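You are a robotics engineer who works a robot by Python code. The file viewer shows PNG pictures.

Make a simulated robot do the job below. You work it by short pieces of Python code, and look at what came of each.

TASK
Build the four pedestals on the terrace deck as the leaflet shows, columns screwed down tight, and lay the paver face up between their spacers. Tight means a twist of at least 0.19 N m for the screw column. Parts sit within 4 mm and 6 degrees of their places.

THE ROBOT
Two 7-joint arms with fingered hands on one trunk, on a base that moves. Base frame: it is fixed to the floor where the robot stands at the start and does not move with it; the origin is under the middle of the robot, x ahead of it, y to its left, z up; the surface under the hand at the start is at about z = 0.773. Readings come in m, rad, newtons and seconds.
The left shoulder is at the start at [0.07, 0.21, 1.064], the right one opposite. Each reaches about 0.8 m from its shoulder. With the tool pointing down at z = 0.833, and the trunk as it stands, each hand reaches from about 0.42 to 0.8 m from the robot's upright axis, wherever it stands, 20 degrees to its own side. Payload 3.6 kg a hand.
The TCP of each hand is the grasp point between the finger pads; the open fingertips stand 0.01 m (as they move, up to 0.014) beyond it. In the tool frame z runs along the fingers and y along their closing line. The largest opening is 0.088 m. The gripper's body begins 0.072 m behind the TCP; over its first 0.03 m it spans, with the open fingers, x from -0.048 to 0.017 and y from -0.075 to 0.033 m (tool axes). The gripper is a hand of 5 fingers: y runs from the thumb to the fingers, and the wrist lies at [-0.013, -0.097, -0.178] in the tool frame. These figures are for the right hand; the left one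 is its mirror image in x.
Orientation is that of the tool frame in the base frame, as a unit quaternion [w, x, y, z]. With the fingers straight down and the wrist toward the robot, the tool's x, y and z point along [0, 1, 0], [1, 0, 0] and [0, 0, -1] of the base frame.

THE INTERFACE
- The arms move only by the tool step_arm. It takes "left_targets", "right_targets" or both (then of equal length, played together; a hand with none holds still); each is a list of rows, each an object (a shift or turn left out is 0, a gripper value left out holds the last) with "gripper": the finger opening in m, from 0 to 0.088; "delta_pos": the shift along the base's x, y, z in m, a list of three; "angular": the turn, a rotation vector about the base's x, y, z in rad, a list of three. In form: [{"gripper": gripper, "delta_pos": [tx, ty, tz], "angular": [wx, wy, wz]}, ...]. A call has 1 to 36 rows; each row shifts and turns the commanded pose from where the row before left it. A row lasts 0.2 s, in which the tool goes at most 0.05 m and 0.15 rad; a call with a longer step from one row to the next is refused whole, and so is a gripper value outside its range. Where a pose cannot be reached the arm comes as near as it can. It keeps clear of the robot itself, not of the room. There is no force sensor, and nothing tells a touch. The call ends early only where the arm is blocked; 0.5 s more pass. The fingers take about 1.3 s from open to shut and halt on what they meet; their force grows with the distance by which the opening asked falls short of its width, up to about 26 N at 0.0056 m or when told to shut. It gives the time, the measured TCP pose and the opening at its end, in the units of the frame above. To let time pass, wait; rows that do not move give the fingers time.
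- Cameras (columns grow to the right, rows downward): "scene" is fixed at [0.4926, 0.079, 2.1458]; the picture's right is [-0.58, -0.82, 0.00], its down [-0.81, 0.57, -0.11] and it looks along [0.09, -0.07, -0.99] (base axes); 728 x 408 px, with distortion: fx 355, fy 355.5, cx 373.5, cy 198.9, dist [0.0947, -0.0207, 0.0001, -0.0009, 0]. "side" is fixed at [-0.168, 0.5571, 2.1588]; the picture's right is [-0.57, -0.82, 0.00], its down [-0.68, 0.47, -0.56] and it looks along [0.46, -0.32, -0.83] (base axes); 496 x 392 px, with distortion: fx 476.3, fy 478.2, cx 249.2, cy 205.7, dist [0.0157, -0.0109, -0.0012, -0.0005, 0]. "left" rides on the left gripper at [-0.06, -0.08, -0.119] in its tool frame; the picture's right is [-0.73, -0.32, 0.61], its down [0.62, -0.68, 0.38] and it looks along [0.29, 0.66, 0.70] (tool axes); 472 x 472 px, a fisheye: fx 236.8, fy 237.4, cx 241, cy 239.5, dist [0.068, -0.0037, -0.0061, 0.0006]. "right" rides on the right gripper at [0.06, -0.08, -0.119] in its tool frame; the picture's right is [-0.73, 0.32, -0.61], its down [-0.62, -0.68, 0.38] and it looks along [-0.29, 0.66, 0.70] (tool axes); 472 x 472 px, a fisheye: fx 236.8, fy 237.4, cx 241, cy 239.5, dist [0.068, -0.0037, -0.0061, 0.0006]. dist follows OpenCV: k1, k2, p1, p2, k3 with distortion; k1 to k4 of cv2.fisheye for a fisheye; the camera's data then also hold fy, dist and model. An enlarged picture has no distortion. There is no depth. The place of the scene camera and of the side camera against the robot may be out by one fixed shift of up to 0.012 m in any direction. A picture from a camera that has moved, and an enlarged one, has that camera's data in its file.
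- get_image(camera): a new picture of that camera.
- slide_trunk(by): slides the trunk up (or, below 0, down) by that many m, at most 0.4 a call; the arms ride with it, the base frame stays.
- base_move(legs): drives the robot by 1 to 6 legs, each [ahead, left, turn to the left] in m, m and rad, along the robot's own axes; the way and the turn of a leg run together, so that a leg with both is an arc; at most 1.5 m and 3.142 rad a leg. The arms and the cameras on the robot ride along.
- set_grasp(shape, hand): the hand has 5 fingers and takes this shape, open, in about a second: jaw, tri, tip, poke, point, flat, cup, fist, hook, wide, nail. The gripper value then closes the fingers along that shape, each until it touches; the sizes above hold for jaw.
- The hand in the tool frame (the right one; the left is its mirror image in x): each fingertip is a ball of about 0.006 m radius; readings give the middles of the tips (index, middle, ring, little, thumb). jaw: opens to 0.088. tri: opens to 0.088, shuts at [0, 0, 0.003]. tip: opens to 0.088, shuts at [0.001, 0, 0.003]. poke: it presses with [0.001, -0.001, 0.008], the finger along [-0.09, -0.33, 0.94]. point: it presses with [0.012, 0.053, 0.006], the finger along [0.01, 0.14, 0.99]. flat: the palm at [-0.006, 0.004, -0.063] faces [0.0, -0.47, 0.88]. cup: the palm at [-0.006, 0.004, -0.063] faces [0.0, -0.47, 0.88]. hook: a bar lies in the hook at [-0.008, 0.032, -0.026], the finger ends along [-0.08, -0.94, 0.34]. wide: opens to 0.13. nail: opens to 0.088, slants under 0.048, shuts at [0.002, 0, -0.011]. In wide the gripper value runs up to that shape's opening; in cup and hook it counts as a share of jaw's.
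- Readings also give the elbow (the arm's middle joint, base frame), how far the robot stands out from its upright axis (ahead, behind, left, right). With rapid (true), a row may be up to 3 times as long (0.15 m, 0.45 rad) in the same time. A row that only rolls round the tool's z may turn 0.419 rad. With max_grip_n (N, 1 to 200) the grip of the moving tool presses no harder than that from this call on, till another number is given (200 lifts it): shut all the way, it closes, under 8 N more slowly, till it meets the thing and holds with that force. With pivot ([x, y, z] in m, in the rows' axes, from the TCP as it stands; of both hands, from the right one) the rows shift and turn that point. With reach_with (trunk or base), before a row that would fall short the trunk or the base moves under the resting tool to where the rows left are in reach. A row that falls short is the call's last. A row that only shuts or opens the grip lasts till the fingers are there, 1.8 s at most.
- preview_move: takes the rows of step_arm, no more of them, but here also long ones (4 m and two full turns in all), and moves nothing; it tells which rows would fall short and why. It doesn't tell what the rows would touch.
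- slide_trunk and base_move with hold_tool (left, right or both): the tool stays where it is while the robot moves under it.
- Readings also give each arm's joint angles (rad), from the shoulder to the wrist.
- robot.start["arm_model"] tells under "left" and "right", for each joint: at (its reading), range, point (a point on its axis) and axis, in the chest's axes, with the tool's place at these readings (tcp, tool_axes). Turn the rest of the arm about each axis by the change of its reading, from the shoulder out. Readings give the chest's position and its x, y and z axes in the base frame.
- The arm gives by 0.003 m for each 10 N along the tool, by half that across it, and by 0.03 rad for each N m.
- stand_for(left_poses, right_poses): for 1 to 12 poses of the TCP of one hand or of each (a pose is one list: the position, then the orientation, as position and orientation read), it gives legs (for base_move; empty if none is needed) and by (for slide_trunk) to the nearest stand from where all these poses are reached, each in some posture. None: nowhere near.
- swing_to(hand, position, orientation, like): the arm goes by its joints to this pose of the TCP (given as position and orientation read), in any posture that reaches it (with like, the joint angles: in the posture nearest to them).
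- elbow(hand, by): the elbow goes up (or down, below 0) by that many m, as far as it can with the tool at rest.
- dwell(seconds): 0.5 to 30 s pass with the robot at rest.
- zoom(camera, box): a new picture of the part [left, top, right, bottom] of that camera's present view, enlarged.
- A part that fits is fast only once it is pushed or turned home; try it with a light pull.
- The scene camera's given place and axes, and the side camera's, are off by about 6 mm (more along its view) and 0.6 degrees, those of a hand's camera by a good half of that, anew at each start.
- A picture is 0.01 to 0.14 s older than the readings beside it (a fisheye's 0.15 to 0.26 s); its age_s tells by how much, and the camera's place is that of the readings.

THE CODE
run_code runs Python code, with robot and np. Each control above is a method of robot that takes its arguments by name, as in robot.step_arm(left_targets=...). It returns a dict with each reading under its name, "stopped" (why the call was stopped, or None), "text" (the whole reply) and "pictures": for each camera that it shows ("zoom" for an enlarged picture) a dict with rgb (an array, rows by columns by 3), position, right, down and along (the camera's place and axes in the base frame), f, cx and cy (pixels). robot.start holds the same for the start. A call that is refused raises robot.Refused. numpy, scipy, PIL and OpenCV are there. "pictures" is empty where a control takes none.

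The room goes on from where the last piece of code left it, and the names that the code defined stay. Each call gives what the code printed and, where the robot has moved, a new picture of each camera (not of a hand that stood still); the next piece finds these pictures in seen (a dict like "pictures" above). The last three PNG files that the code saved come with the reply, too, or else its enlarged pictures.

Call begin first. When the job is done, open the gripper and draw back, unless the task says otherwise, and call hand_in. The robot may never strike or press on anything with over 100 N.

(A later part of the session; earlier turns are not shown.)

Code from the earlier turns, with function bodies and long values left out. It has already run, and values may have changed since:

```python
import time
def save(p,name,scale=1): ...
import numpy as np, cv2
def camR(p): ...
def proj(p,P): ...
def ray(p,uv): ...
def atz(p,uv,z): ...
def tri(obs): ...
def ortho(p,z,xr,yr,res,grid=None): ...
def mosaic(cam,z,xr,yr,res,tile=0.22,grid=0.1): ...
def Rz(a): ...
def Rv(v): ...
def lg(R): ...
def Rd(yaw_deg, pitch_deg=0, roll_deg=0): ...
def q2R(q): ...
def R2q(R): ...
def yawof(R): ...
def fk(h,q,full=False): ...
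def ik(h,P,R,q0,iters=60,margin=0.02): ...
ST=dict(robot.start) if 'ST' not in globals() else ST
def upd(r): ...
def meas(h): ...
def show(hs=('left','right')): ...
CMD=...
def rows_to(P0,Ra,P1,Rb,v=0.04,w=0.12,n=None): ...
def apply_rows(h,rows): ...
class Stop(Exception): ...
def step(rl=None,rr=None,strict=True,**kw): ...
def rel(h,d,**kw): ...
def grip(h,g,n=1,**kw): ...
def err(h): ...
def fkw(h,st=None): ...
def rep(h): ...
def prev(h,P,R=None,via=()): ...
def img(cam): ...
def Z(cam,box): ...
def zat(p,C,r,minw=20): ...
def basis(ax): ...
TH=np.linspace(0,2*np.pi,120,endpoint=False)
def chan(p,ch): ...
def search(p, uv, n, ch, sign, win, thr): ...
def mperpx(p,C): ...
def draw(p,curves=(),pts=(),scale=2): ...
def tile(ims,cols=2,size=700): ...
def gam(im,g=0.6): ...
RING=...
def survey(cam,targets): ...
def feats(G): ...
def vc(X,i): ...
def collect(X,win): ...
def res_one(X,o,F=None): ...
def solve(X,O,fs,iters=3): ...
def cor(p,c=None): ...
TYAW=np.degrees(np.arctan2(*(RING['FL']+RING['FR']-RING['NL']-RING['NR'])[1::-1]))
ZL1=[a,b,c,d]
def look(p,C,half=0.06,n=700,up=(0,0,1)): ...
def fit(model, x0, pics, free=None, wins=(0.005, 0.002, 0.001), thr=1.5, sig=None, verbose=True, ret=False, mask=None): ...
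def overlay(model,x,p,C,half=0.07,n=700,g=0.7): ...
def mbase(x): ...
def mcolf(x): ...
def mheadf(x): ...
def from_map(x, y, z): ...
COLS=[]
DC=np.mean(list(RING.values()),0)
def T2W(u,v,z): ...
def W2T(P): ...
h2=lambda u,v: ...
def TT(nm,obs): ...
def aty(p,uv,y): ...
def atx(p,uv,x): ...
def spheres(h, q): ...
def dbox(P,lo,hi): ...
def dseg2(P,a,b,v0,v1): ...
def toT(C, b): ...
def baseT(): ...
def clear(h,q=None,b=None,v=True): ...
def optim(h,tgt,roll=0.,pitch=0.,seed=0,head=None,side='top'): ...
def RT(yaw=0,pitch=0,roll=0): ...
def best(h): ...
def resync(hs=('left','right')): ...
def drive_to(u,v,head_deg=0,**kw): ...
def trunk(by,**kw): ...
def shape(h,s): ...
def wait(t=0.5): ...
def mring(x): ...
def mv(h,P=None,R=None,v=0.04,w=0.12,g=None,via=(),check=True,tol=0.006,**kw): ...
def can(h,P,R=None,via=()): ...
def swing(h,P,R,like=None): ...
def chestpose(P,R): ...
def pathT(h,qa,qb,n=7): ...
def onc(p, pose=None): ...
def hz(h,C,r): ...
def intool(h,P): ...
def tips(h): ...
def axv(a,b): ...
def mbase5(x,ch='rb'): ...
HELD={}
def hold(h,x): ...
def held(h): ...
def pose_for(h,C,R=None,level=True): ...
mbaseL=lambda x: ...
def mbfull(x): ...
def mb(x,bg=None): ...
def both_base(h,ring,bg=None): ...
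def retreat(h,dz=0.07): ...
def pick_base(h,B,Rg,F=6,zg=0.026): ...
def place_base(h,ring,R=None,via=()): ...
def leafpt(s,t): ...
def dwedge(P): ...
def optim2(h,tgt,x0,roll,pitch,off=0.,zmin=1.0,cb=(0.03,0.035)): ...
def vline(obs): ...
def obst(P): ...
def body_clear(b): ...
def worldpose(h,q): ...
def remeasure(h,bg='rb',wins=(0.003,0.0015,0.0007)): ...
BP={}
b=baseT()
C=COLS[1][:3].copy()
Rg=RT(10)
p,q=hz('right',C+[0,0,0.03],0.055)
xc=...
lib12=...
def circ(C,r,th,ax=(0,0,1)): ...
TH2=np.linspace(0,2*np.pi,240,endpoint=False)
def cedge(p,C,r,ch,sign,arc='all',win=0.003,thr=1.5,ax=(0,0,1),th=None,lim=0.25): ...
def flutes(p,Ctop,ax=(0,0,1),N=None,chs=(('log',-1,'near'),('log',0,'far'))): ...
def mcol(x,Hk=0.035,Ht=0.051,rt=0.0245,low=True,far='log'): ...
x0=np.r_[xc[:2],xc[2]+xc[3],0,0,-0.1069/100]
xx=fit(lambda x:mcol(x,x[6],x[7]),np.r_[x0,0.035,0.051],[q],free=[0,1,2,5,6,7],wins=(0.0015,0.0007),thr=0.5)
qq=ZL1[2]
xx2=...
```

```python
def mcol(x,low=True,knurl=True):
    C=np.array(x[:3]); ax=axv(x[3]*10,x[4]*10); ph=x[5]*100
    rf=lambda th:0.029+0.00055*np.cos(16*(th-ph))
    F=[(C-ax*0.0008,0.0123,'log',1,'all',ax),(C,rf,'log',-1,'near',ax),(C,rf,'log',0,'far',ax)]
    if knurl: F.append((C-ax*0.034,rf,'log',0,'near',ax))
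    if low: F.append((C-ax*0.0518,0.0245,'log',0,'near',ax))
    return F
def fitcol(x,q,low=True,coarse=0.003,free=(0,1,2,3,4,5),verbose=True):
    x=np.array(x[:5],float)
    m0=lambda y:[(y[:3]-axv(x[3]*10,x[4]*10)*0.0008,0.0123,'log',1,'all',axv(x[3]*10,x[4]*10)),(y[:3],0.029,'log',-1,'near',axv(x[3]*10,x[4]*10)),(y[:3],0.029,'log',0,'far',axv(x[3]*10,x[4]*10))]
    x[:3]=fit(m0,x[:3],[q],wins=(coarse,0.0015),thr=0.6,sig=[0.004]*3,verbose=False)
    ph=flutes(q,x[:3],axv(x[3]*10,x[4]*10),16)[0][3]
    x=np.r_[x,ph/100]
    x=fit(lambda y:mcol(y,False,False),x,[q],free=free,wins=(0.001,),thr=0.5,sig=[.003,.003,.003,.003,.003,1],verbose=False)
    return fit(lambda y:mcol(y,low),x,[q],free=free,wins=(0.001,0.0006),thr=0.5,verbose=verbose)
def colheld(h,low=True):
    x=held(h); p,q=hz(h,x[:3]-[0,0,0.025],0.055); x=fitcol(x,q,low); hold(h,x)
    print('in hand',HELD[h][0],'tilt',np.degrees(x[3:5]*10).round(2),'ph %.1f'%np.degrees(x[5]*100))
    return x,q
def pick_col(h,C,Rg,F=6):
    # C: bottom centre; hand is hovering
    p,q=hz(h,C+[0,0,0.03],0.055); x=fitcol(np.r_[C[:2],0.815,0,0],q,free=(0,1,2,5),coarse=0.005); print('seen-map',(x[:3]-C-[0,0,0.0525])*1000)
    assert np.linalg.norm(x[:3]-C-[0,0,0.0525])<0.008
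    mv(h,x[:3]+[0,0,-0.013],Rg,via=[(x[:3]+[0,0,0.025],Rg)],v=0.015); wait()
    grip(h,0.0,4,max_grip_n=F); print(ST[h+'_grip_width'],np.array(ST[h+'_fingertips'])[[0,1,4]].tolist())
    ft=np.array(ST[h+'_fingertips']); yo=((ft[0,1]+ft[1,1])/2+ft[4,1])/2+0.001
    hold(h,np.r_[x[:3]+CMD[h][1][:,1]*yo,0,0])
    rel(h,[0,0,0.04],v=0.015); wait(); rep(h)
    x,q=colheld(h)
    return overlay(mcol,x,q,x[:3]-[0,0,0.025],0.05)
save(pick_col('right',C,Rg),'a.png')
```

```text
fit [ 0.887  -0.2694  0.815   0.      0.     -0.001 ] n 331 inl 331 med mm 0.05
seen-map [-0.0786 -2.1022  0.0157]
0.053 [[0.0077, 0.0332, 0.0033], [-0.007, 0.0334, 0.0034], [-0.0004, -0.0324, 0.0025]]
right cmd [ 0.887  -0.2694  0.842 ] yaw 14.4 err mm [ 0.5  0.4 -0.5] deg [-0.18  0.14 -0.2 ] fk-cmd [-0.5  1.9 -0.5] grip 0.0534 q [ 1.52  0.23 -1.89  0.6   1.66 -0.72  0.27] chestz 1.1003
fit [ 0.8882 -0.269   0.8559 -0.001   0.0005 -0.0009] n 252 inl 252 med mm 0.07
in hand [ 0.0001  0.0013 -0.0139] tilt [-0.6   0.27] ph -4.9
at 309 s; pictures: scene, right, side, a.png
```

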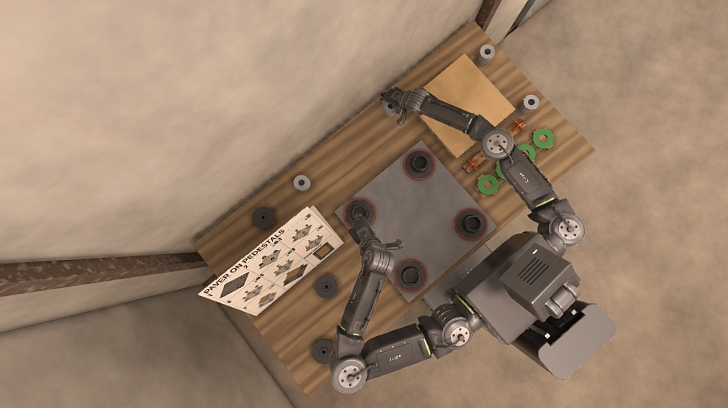

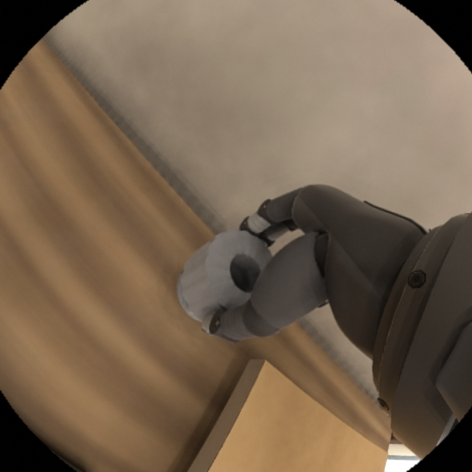

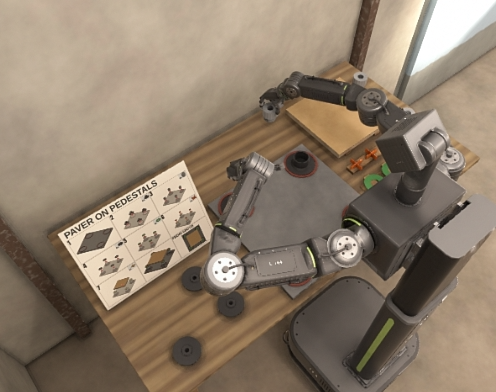

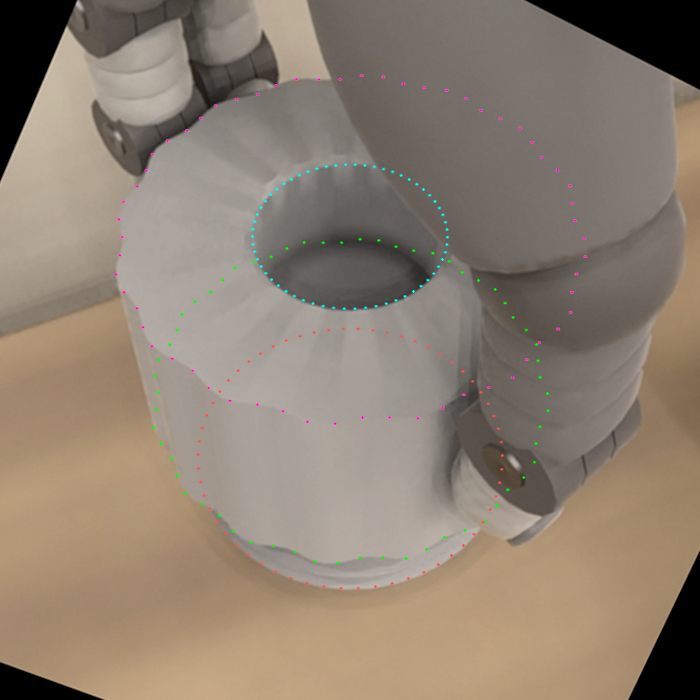

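```python
RIM=0.0405
Bp=BP['FR']; top=lambda B,gap:B+[0,0,RIM+0.0527+gap]
rel('right',[-0.02,0,0.05])
mv('right',*pose_for('right',top(Bp,0.02),RT(30)),v=0.03); rep('right')
for y in (60,80,100,120,-30,-50,-70):
    P_,R_=pose_for('right',top(Bp,-0.01),RT(y)); print(y,can('right',P_,R_))
```

```text
right cmd [ 0.6471 -0.2386  0.8795] yaw 34.4 err mm [ 0.5  0.2 -1.1] deg [ 0.07 -0.2   0.04] fk-cmd [-1.2  2.2  0.2] grip 0.0529 q [ 1.88  0.76 -2.09  2.02  1.09 -0.76  1.  ] chestz 1.1
60 True
80 True
100 True
120 True
-30 True
-50 True
-70 True
at 318 s; pictures: scene, right, side
```

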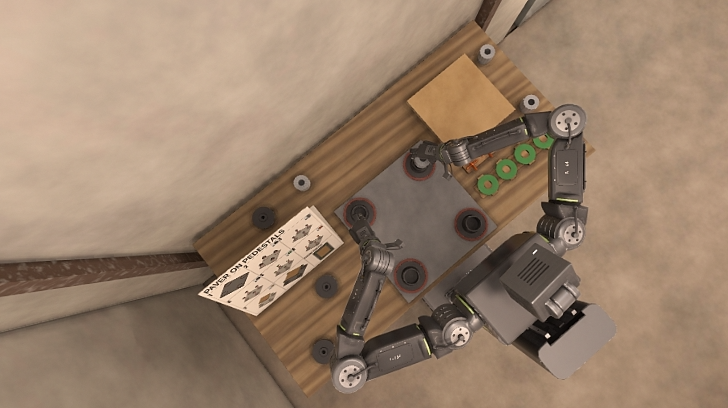

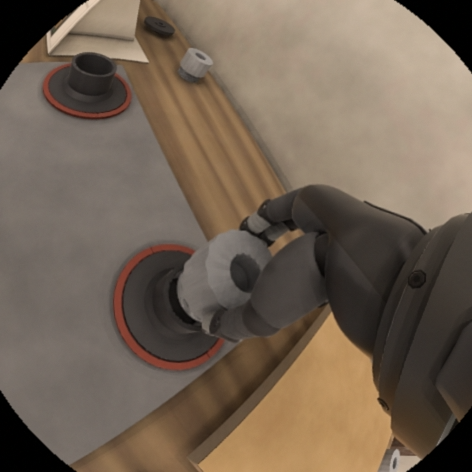

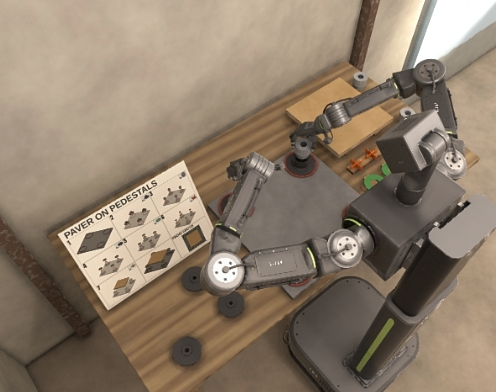

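```python
for P_,R_ in [(T2W(0.07,0.10,0.90),RT(-60,35)),(T2W(0.08,0.10,0.92),RT(-55,25))]:
    if can('left',P_,R_): mv('left',P_,R_); break
rep('left'); print(clear('left'))
def mb_low(x):
    C=np.array(x[:3]); ax=axv(x[3]*10,x[4]*10)
    return [(C+ax*0.0405,0.0294,'log',-1,'near',ax),(C+ax*0.0104,0.0294,'log',1,'near',ax),(C+ax*0.004,0.0352,'log',-1,'near',ax),(C+ax*0.004,0.0547,'log',-1,'all',ax)]
def col_vs_base(h,k,Bguess=None,low=True,save_to=None):
    x,q=colheld(h,low)
    B=BP[k] if Bguess is None else Bguess
    p,qb=hz(h,B+[0,0,0.01],0.075)
    r=fit(mring,B,[qb],thr=4,wins=(0.004,0.001),verbose=False)
    xb=fit(mb_low,np.r_[r+[0,0,-0.0004],0,0],[qb],free=[0,1,2],thr=0.4,wins=(0.0012,0.0006),sig=[.001,.001,.0005,1,1],verbose=False)
    ax=axv(x[3]*10,x[4]*10); bot=x[:3]-ax*0.0527
    print('  bottom-socket mm',((bot-xb[:3]-[0,0,RIM])*1000).round(2),'top-ring z %.2f'%((x[2]-r[2])*1000),'base-ring',((xb[:3]-r)*1000).round(2),'ring-map',((r-RING[k])*1000).round(1))
    o=overlay(lambda _:mcol(x,low)+mb_low(xb)+mring(r)[:2],None,qb,xb[:3]+[0,0,0.035],0.075)
    return x,xb[:3],o
def sideview(h,C,half=0.07,n=700):
    p=img(h); q=zat(p,C,half*1.1); return gam(look(q,C,half,n),0.7)
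mv('right',*pose_for('right',top(Bp,0.008),RT(90)),v=0.01); wait(); rep('right')
x,xb,o=col_vs_base('right','FR')
mv('right',*pose_for('right',top(xb,0.003)),v=0.004); wait()
x,xb,o=col_vs_base('right','FR',xb)
save(tile([o,sideview('left',Bp+[0,0,0.05])]),'a.png')
```

```text
left cmd [0.5464 0.007  0.9   ] yaw -55.6 err mm [ 1.  -0.  -1.2] deg [ 0.17 -0.11 -0.07] fk-cmd [ 0.1  1.8 -0.5] grip 0.0816 q [ 1.18  1.4  -1.56  2.22  2.47 -0.19 -1.23] chestz 1.1
{'leaf': (0.136, 'wrist2'), 'wall': (0.36, 'fing'), 'lwall': (0.571, 'elbow'), 'post': (0.633, 'wrist')}
right cmd [ 0.6484 -0.2392  0.8675] yaw 94.4 err mm [-0.4 -2.  -0.2] deg [-0.04 -0.05 -0.17] fk-cmd [-2.6 -0.8  0.4] grip 0.0529 q [ 1.62  0.74 -1.82  1.61  2.11 -0.92 -0.93] chestz 1.1023
fit [ 0.6484 -0.2379  0.8813  0.0001  0.0004  0.0014] n 263 inl 263 med mm 0.07
in hand [-0.0001  0.0011 -0.0138] tilt [0.05 0.21] ph 7.8
  bottom-socket mm [-0.53 -1.06  7.54] top-ring z 100.78 base-ring [0.48 0.3  0.05] ring-map [0.5 0.8 0.4]
fit [ 0.6489 -0.2372  0.8768 -0.      0.0001  0.0013] n 261 inl 261 med mm 0.07
in hand [-0.      0.001  -0.0139] tilt [-0.01  0.06] ph 7.7
  bottom-socket mm [ 0.17 -0.36  3.46] top-ring z 96.68 base-ring [0.49 0.29 0.02] ring-map [0.3 1.1 0. ]
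at 337 s; pictures: scene, right, left, side, a.png
```

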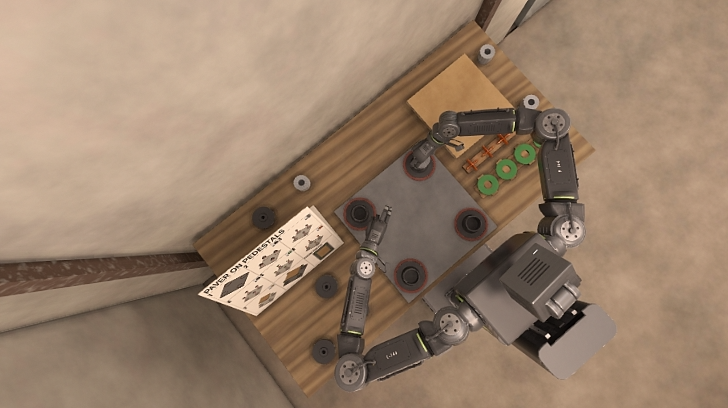

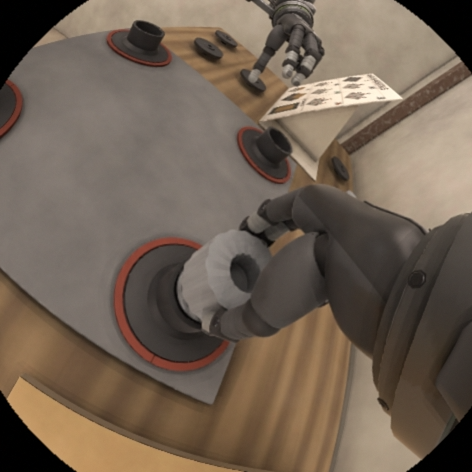

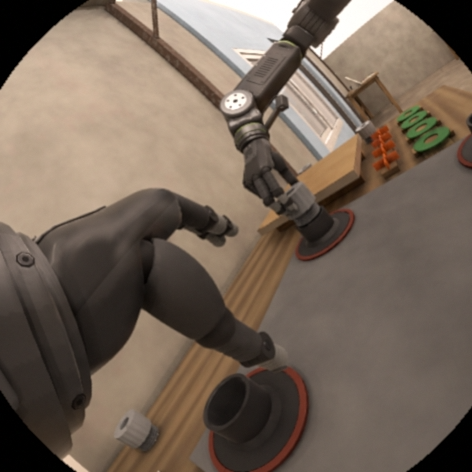

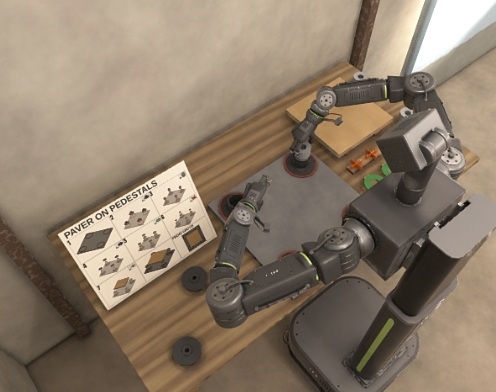

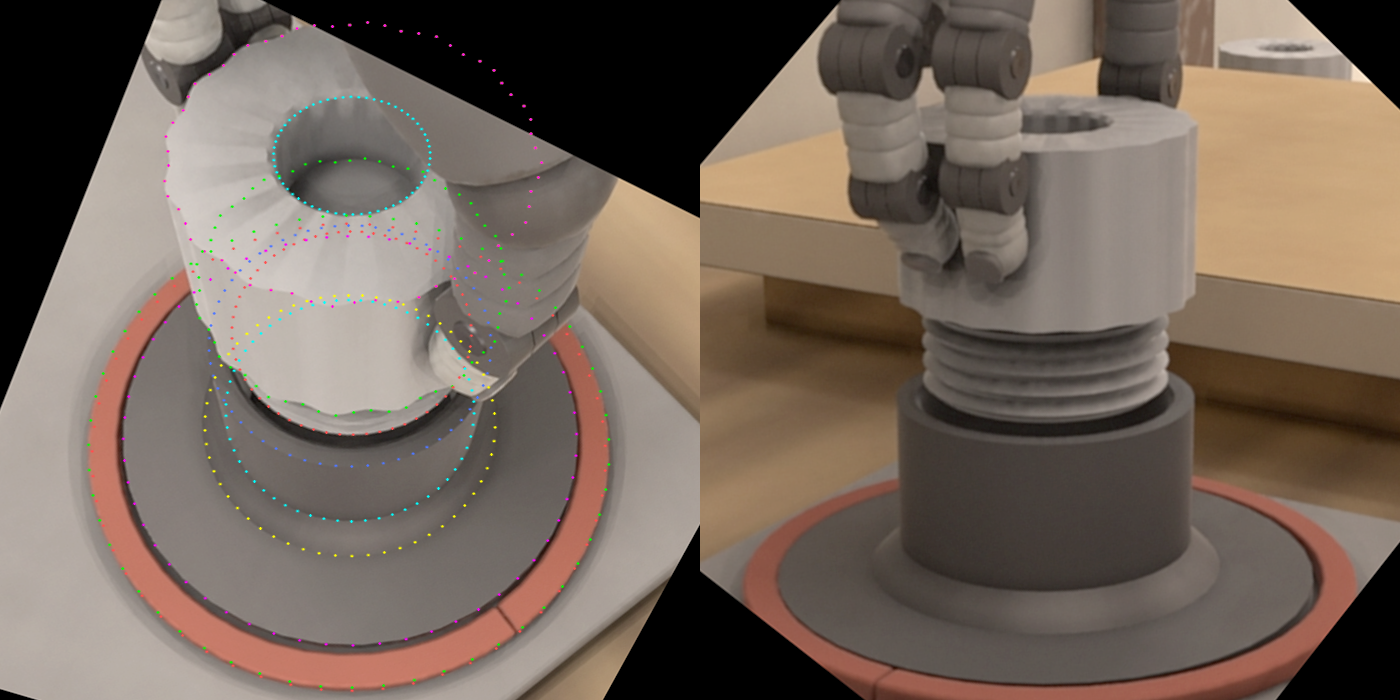

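```python
grip('right',0.0,2,max_grip_n=10)
def sink(h,k,xb,steps):
    out=[]
    for dz in steps:
        x=held(h); z0=x[2]-xb[2]
        mv(h,*pose_for(h,np.r_[xb[:2],x[2]-dz],level=False),v=0.002); wait()
        x,xb,o=col_vs_base(h,k,xb,low=False); out.append(o)
        if z0-(x[2]-xb[2])<dz-0.0015: print('stopped sinking'); break
    return x,xb,out
x,xb,out=sink('right','FR',xb,[0.005,0.003,0.003,0.003,0.003,0.003]); rep('right')
save(tile([out[-1],sideview('left',Bp+[0,0,0.05])]),'a.png')
```

```text
fit [ 0.649  -0.2364  0.8716  0.0005  0.0006  0.0014] n 242 inl 240 med mm 0.06
in hand [-0.0003  0.0015 -0.0137] tilt [0.29 0.32] ph 8.1
  bottom-socket mm [-0.06  0.74 -2.36] top-ring z 91.51 base-ring [0.21 0.56 0.67] ring-map [ 0.6  0.2 -0. ]
fit [ 0.649  -0.2377  0.8694  0.0004 -0.0001  0.0014] n 233 inl 233 med mm 0.06
in hand [-0.0005  0.0012 -0.0144] tilt [ 0.24 -0.07] ph 7.7
  bottom-socket mm [ 0.19  0.63 -2.35] top-ring z 90.86 base-ring [0.01 0.36 0.01] ring-map [ 0.6 -0.4 -1.6]
stopped sinking
right cmd [ 0.6485 -0.239   0.8549] yaw 94.4 err mm [-1.9 -1.2  0.4] deg [-0.13 -0.11 -0.06] fk-cmd [-2.5  2.   1.7] grip 0.0513 q [ 1.61  0.74 -1.83  1.6   2.12 -0.89 -0.95] chestz 1.1026
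at 352 s; pictures: scene, right, side, a.png
```

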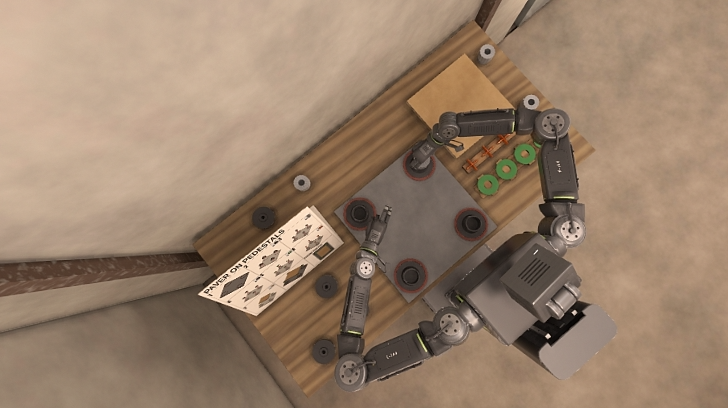

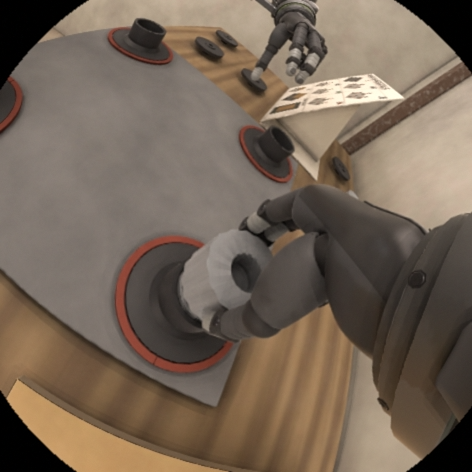

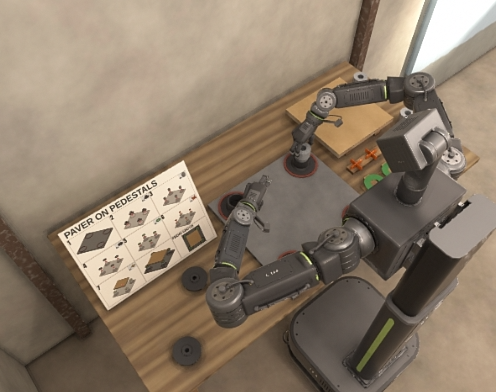

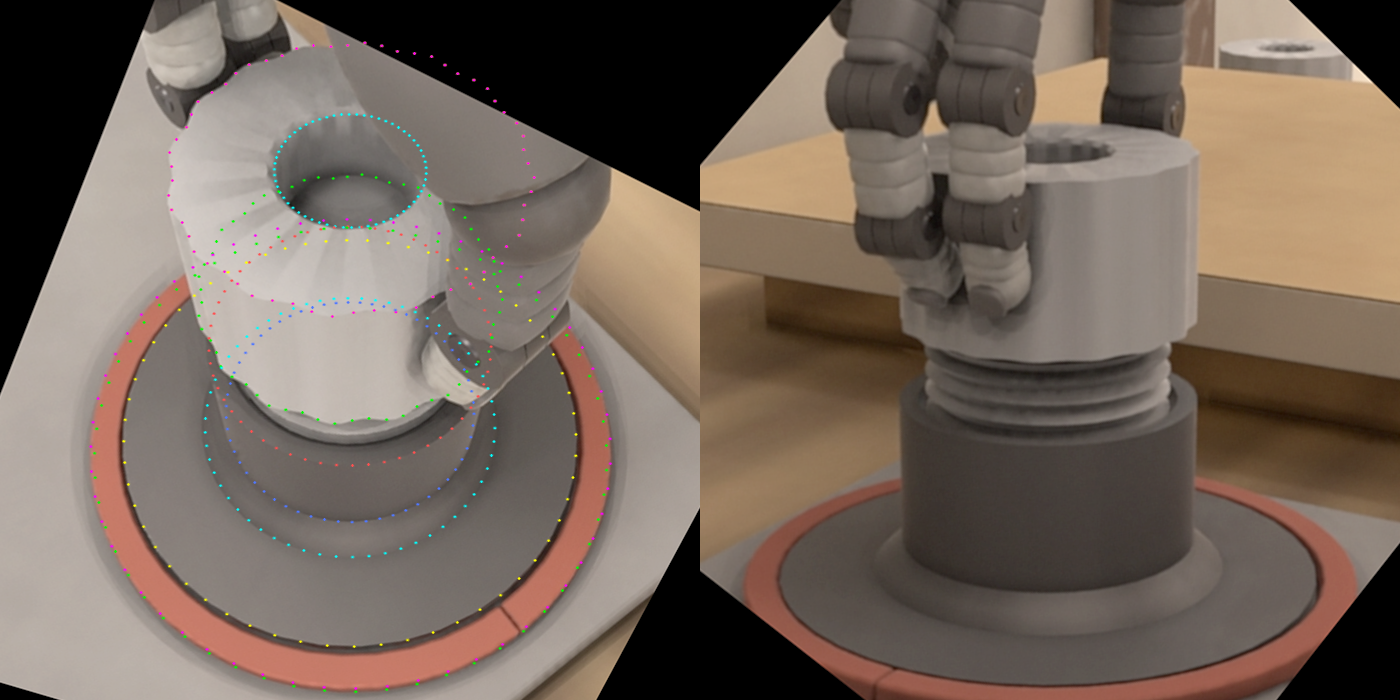

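```python
def twist(h,axis_xy,deg,dz,stepdeg=8,**kw):
    P0,Ra=CMD[h]; n=int(np.ceil(abs(deg)/stepdeg)); A=np.r_[axis_xy[:2],P0[2]]; rows=[]; Pp=P0
    for i in range(1,n+1):
        a=np.radians(deg)*i/n; P=A+Rz(a)@(P0-A)+[0,0,dz*i/n]
        rows.append({'delta_pos':(P-Pp).tolist(),'angular':[0,0,float(np.radians(deg)/n)]}); Pp=P
    r=step(**{'rl' if h=='left' else 'rr':rows},**kw)
    if 'out of reach' in r['text'] or np.linalg.norm(err(h)[1])>4: print(r['text']); raise Stop('twist short')
    return r
twist('right',xb,-60,-0.0015); wait(); rep('right')
x,xb,o=col_vs_base('right','FR',xb,low=False)
save(tile([o,sideview('left',Bp+[0,0,0.05])]),'a.png')
```

```text
right cmd [ 0.6479 -0.2386  0.8534] yaw 34.4 err mm [-0.2  0.8  1.9] deg [-0.05 -0.09  0.3 ] fk-cmd [-1.8  0.7  1.7] grip 0.0503 q [ 1.8   0.77 -2.07  2.    1.01 -0.75  1.  ] chestz 1.0998
fit [ 0.6496 -0.2379  0.8684  0.0001 -0.0006 -0.0011] n 238 inl 236 med mm 0.05
in hand [-0.0004  0.0017 -0.015 ] tilt [ 0.09 -0.35] ph -6.3
  bottom-socket mm [ 0.46  0.32 -2.94] top-ring z 90.33 base-ring [-0.08  0.27  0.07] ring-map [ 1.2 -0.  -2.1]
at 362 s; pictures: scene, right, side, a.png
```

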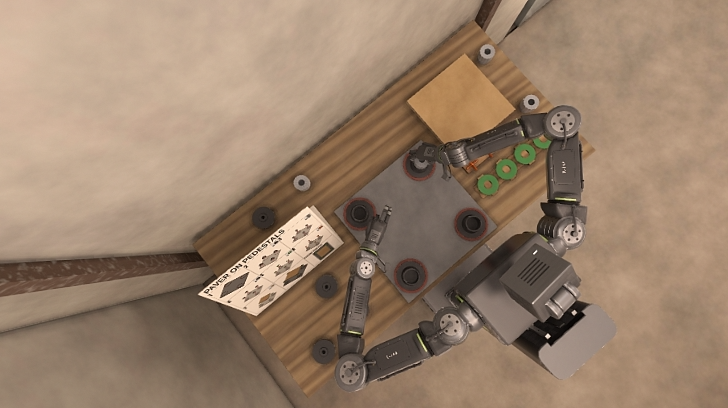

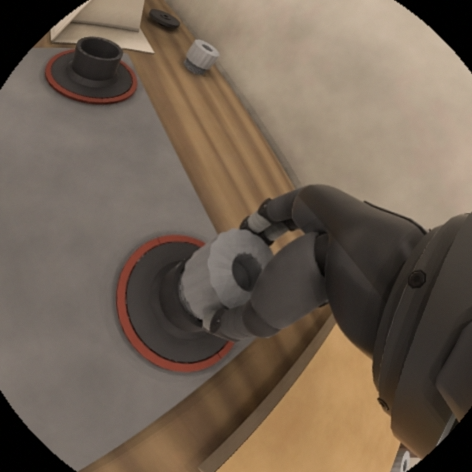

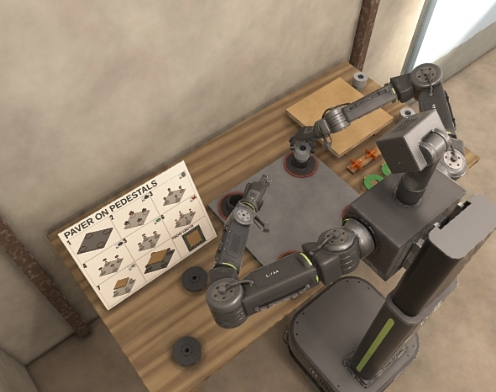

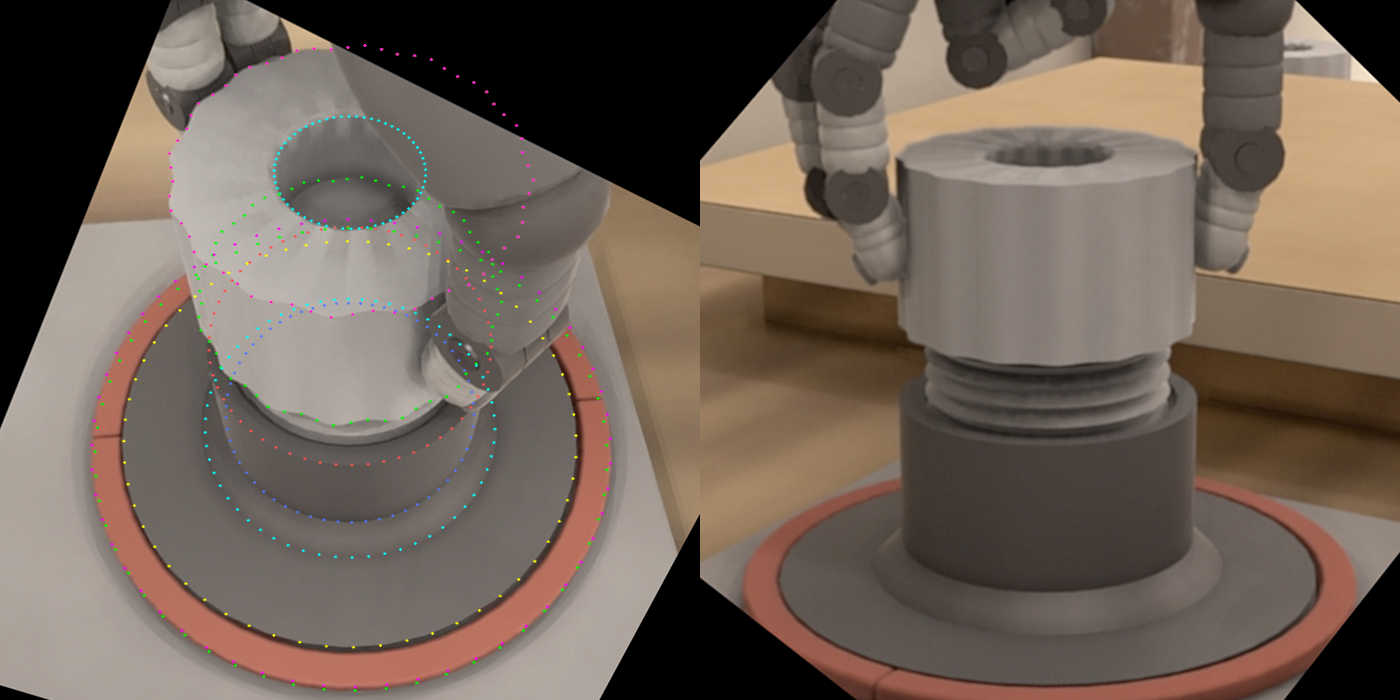

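```python
twist('right',xb,-80,-0.0009); wait(); rep('right')
x,xb,o=col_vs_base('right','FR',xb,low=False)
def regrip(h,k,x,xb,yaw,F=7):
    # open, wind back about the column's axis, recentre, close
    grip(h,0.078,1)
    ztop=RING[k][2]+(x[2]-xb[2]); A=np.r_[BP[k][:2],0]
    y0=yawof(CMD[h][1])-TYAW
    P=np.r_[x[:2],ztop-0.013]
    mv(h,P,RT(y0),v=0.005,check=False)
    mv(h,P,RT(yaw),via=[(P,RT((y0+yaw)/2))],w=0.14,check=False); wait()
    HELD[h]=(intool(h,np.r_[x[:2],ztop]),np.array([0,0,-1.]))
    x,q=colheld(h,False)
    mv(h,x[:3]+[0,0,-0.013]-CMD[h][1][:,1]*0.0008,v=0.004,check=False); hold(h,x)
    grip(h,0.0,3,max_grip_n=F); print('  grip',ST[h+'_grip_width'],np.array(ST[h+'_fingertips'])[[0,1,4],1])
    return col_vs_base(h,k,np.r_[x[:2],RING[k][2]],low=False)
x,xb,o1=regrip('right','FR',x,xb,100); rep('right')
rel('right',[0,0,-0.0015],check=False)
twist('right',xb,-150,-0.0016); wait(); rep('right')
x,xb,o=col_vs_base('right','FR',xb,low=False)
save(tile([o1,o,sideview('left',Bp+[0,0,0.05])],3,500),'a.png')
```

```text
right cmd [ 0.6482 -0.2369  0.8525] yaw -45.6 err mm [-1.3  0.1  1.3] deg [-0.01 -0.16 -0.11] fk-cmd [-0.8 -0.8  1.3] grip 0.051 q [ 1.93  0.27 -2.23  1.83  1.32 -1.42  2.44] chestz 1.1011
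fit [ 0.6489 -0.2389  0.8679 -0.0005  0.      0.0007] n 223 inl 223 med mm 0.05
in hand [-0.0008  0.0019 -0.0154] tilt [-0.3   0.02] ph 4.0
  bottom-socket mm [ 0.35 -0.33 -3.97] top-ring z 89.46 base-ring [-0.77  0.33  0.23] ring-map [ 1.7 -0.7 -1.7]
fit [ 0.6484 -0.2378  0.8695  0.0002 -0.0002  0.0006] n 242 inl 242 med mm 0.04
in hand [ 0.0003  0.0012 -0.0132] tilt [ 0.12 -0.09] ph 3.7
  grip 0.0515 [ 0.0308  0.0304 -0.0342]
fit [ 0.648  -0.2389  0.8704  0.0001 -0.0002  0.0007] n 234 inl 234 med mm 0.04
in hand [ 0.0007 -0.0001 -0.0139] tilt [ 0.08 -0.1 ] ph 3.8
  bottom-socket mm [-0.17  0.31 -3.88] top-ring z 89.44 base-ring [-0.67 -0.52  0.12] ring-map [ 0.8 -0.4  0.9]
right cmd [ 0.6486 -0.2386  0.8565] yaw 104.4 err mm [ 0.1 -1.1 -1.4] deg [-0.01  0.11  0.06] fk-cmd [-2.8  0.4  0.1] grip 0.0515 q [ 1.57  0.7  -1.79  1.52  2.18 -1.02 -1.16] chestz 1.1026
right cmd [ 0.6479 -0.2398  0.8534] yaw -45.6 err mm [-0.2 -0.8  0.1] deg [ 0.19 -0.17  0.25] fk-cmd [-2.1 -0.7  0.6] grip 0.0515 q [ 1.94  0.28 -2.24  1.84  1.32 -1.41  2.43] chestz 1.1009
fit [ 0.6494 -0.2389  0.8684 -0.0003  0.0004 -0.0017] n 237 inl 235 med mm 0.05
in hand [ 0.0017  0.0004 -0.0149] tilt [-0.16  0.22] ph -9.6
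  bottom-socket mm [ 0.16 -0.22 -5.46] top-ring z 87.95 base-ring [-0.7  -0.01  0.21] ring-map [ 2.1 -0.7  0.3]
at 398 s; pictures: scene, right, side, a.png
```

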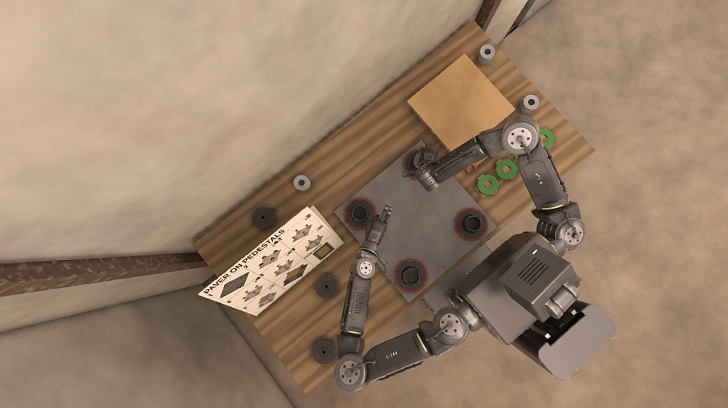

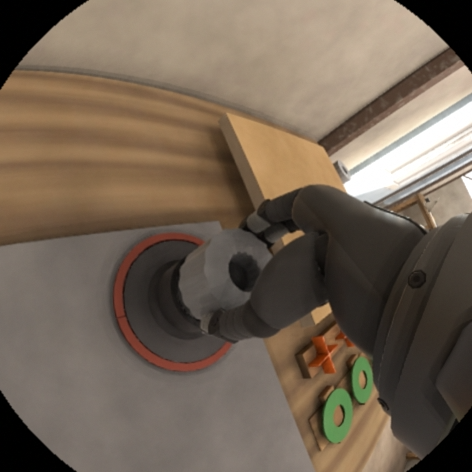

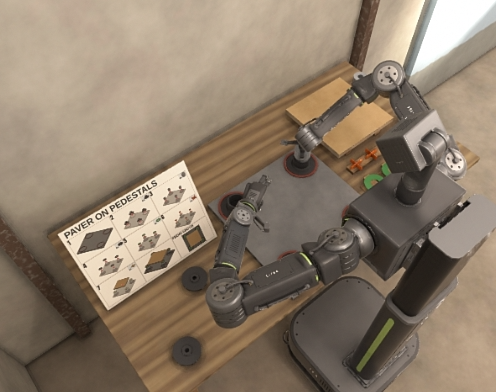

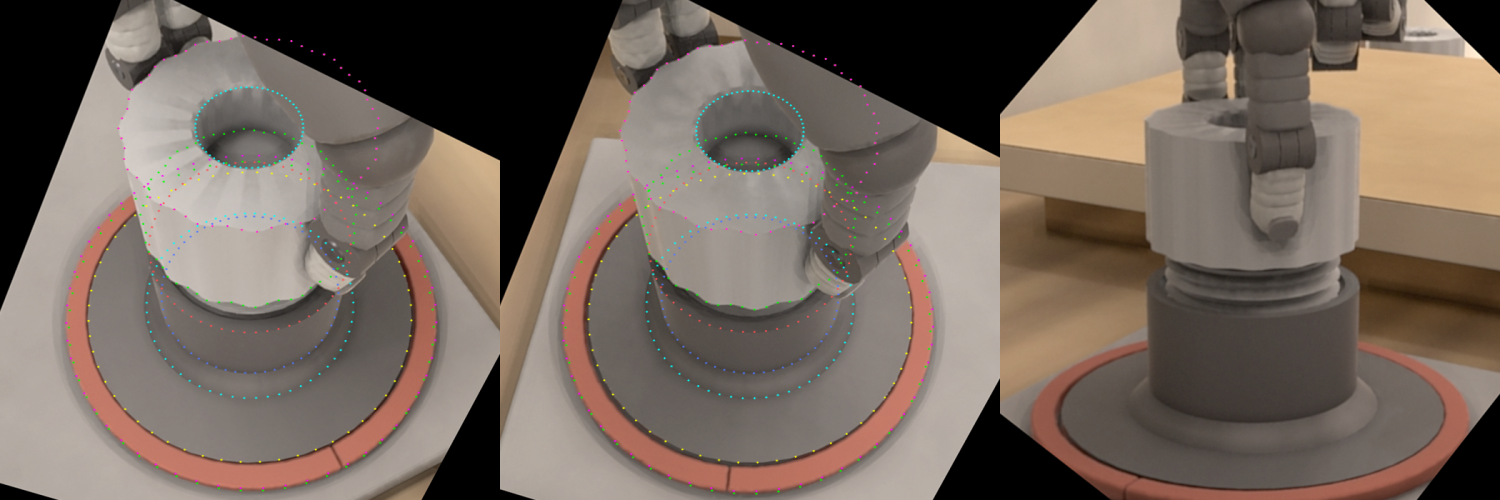

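```python
import io,contextlib
def quiet(f,*a,**k):
    s=io.StringIO()
    try:
        with contextlib.redirect_stdout(s): return f(*a,**k)
    except BaseException:
        print(s.getvalue()); raise
def strokes(h,k,x,xb,n,y1=100,deg=150,stop=0.0765,press=0.002):
    for i in range(n):
        x,xb,o1=quiet(regrip,h,k,x,xb,y1); z0=x[2]-xb[2]; ph0=x[5]
        rel(h,[0,0,-press],check=False)
        twist(h,xb,-deg,-0.004*deg/360); wait()
        x,xb,o=quiet(col_vs_base,h,k,xb,low=False); z1=x[2]-xb[2]
        slip=(np.degrees((x[5]-ph0)*100)+deg+11.25)%22.5-11.25
        print('stroke %d: %.2f -> %.2f mm, lag %.1f deg'%(i,z0*1000,z1*1000,slip),'tilt',np.degrees(x[3:5]*10).round(1),'intool',(HELD[h][0]*1000).round(1),'err',err(h)[0].round(1),err(h)[1].round(1),'cmdz-off %.1f'%((xb[2]-RING[k][2])*1000))
        if z0-z1<0.004*deg/360-0.0006 or z1<stop: break
    return x,xb,o
t=time.time()
x,xb,o=strokes('right','FR',x,xb,4); print(time.time()-t)
save(tile([o,sideview('left',Bp+[0,0,0.05])]),'a.png')
```

```text
stroke 0: 87.45 -> 86.20 mm, lag 0.2 deg tilt [0.  0.1] intool [  0.7  -0.3 -15. ] err [-0.6 -1.7 -1.2] [ 0.  -0.4  0.2] cmdz-off 1.2
stroke 1: 86.11 -> 84.66 mm, lag 1.0 deg tilt [-0.1  0. ] intool [  1.1   0.9 -15.1] err [-0.6 -0.6 -0.1] [ 0.  -0.1  0.6] cmdz-off 0.4
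stroke 2: 84.27 -> 82.61 mm, lag 1.6 deg tilt [-0.2  0. ] intool [  0.8   0.1 -14.3] err [-1.  -1.  -2.5] [ 0.  -0.1  0.4] cmdz-off 1.6
stroke 3: 82.73 -> 81.25 mm, lag 2.1 deg tilt [-0.1  0.1] intool [ -0.3  -0.7 -15.3] err [-1.2 -0.9 -1.3] [ 0.2 -0.2  0.5] cmdz-off 1.5
143.33650660514832
at 507 s; pictures: scene, right, side, a.png
```

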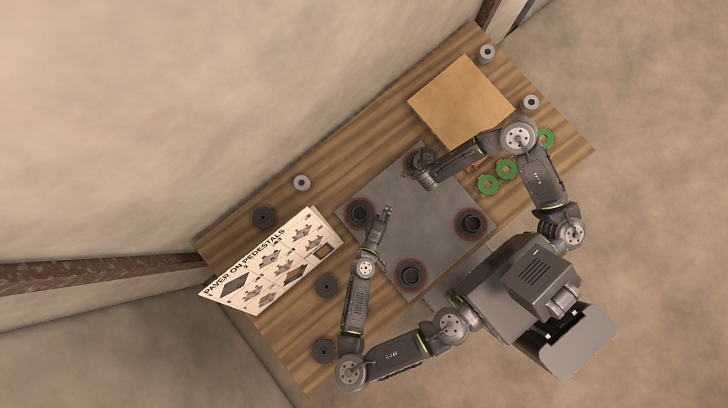

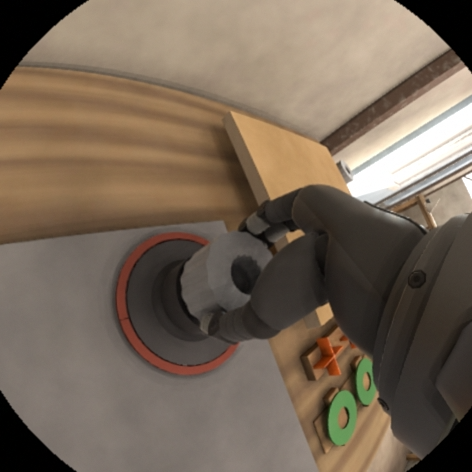

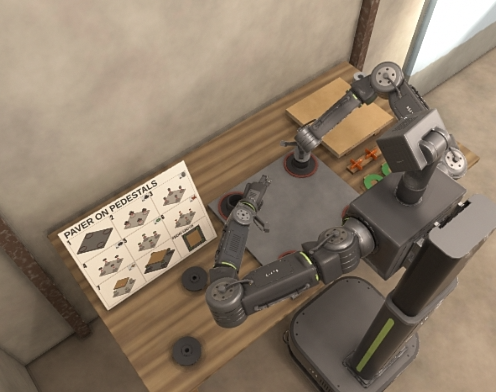

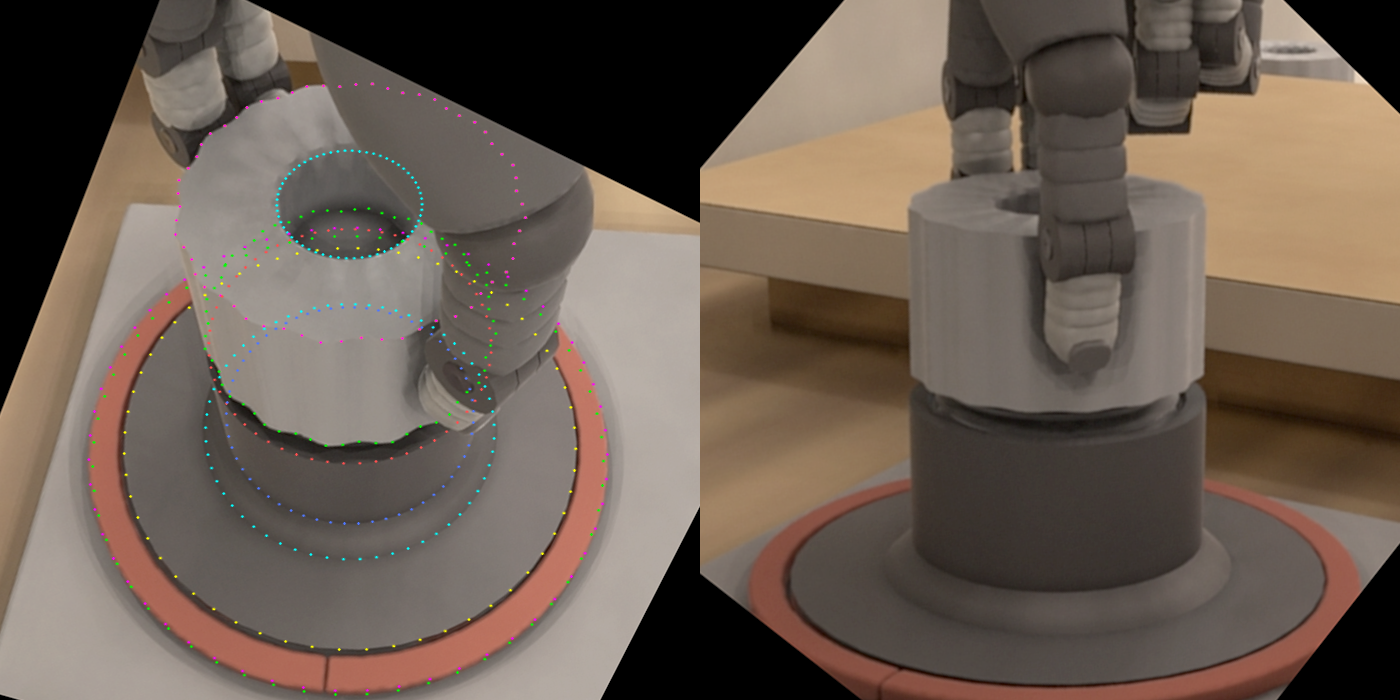

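```python
def rings_now():
    ps=img('scene'); out={}
    for k,c in RING.items():
        q=zat(ps,c,0.085)
        try:
            r=fit(mring,c,[q],free=[0,1],thr=4,wins=(0.006,0.002,0.001),verbose=False); out[k]=r; print(k,((r-c)*1000).round(2),end='  ')
        except Exception as e: print(k,'hidden',end='  ')
    print(); return out
rr=rings_now(); rep('left')
ps=img('scene'); q=zat(ps,DC,0.33); o=look(q,DC,0.3,900); save(draw(o,[circ(c,0.0627,TH) for c in RING.values()],scale=1),'a.png')
```

```text
FL [-0.04  0.19  0.  ]  FR [-0.    0.04  0.  ]  NL [-0.34  0.08  0.  ]  NR [-0.02 -0.11  0.  ]  
left cmd [0.5464 0.007  0.9   ] yaw -55.6 err mm [ 0.1  1.3 -0.9] deg [ 0.17 -0.11 -0.07] fk-cmd [-0.2  0.2 -1.5] grip 0.0816 q [ 1.17  1.39 -1.55  2.22  2.5  -0.19 -1.27] chestz 1.1024
at 513 s; pictures: a.png
```

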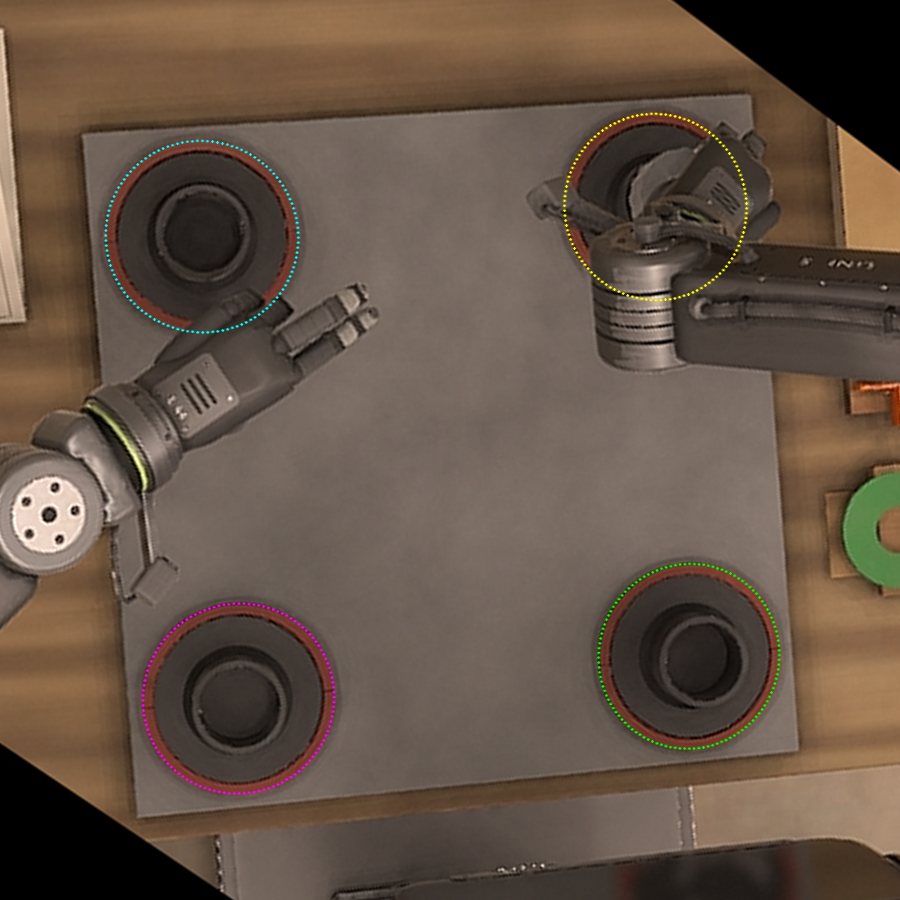

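```python
x,xb,o=strokes('right','FR',x,xb,4,stop=0.0763)
save(tile([o,sideview('left',Bp+[0,0,0.05])]),'a.png')
```

```text
stroke 0: 81.16 -> 79.82 mm, lag 0.4 deg tilt [ 0.2 -0.1] intool [  0.4   0.7 -14.8] err [-1.2  0.5 -2.2] [ 0.  -0.4  0.8] cmdz-off 1.8
stroke 1: 79.80 -> 78.01 mm, lag 1.2 deg tilt [-0.2  0.1] intool [  1.4   1.3 -14.9] err [-1.6 -0.6 -2.5] [-0.  -0.   0.8] cmdz-off 1.7
stroke 2: 77.95 -> 76.55 mm, lag 0.1 deg tilt [-0.1 -0.3] intool [  0.2   1.1 -15.2] err [-0.8 -0.2 -3.3] [-0.2 -0.1  0.9] cmdz-off 2.6
stroke 3: 76.16 -> 74.93 mm, lag 1.4 deg tilt [ 0.1 -0.1] intool [ -0.3  -0.  -15.4] err [-0.8  0.9 -3.5] [-0.2 -0.3  1.1] cmdz-off 2.2
at 623 s; pictures: scene, right, side, a.png
```

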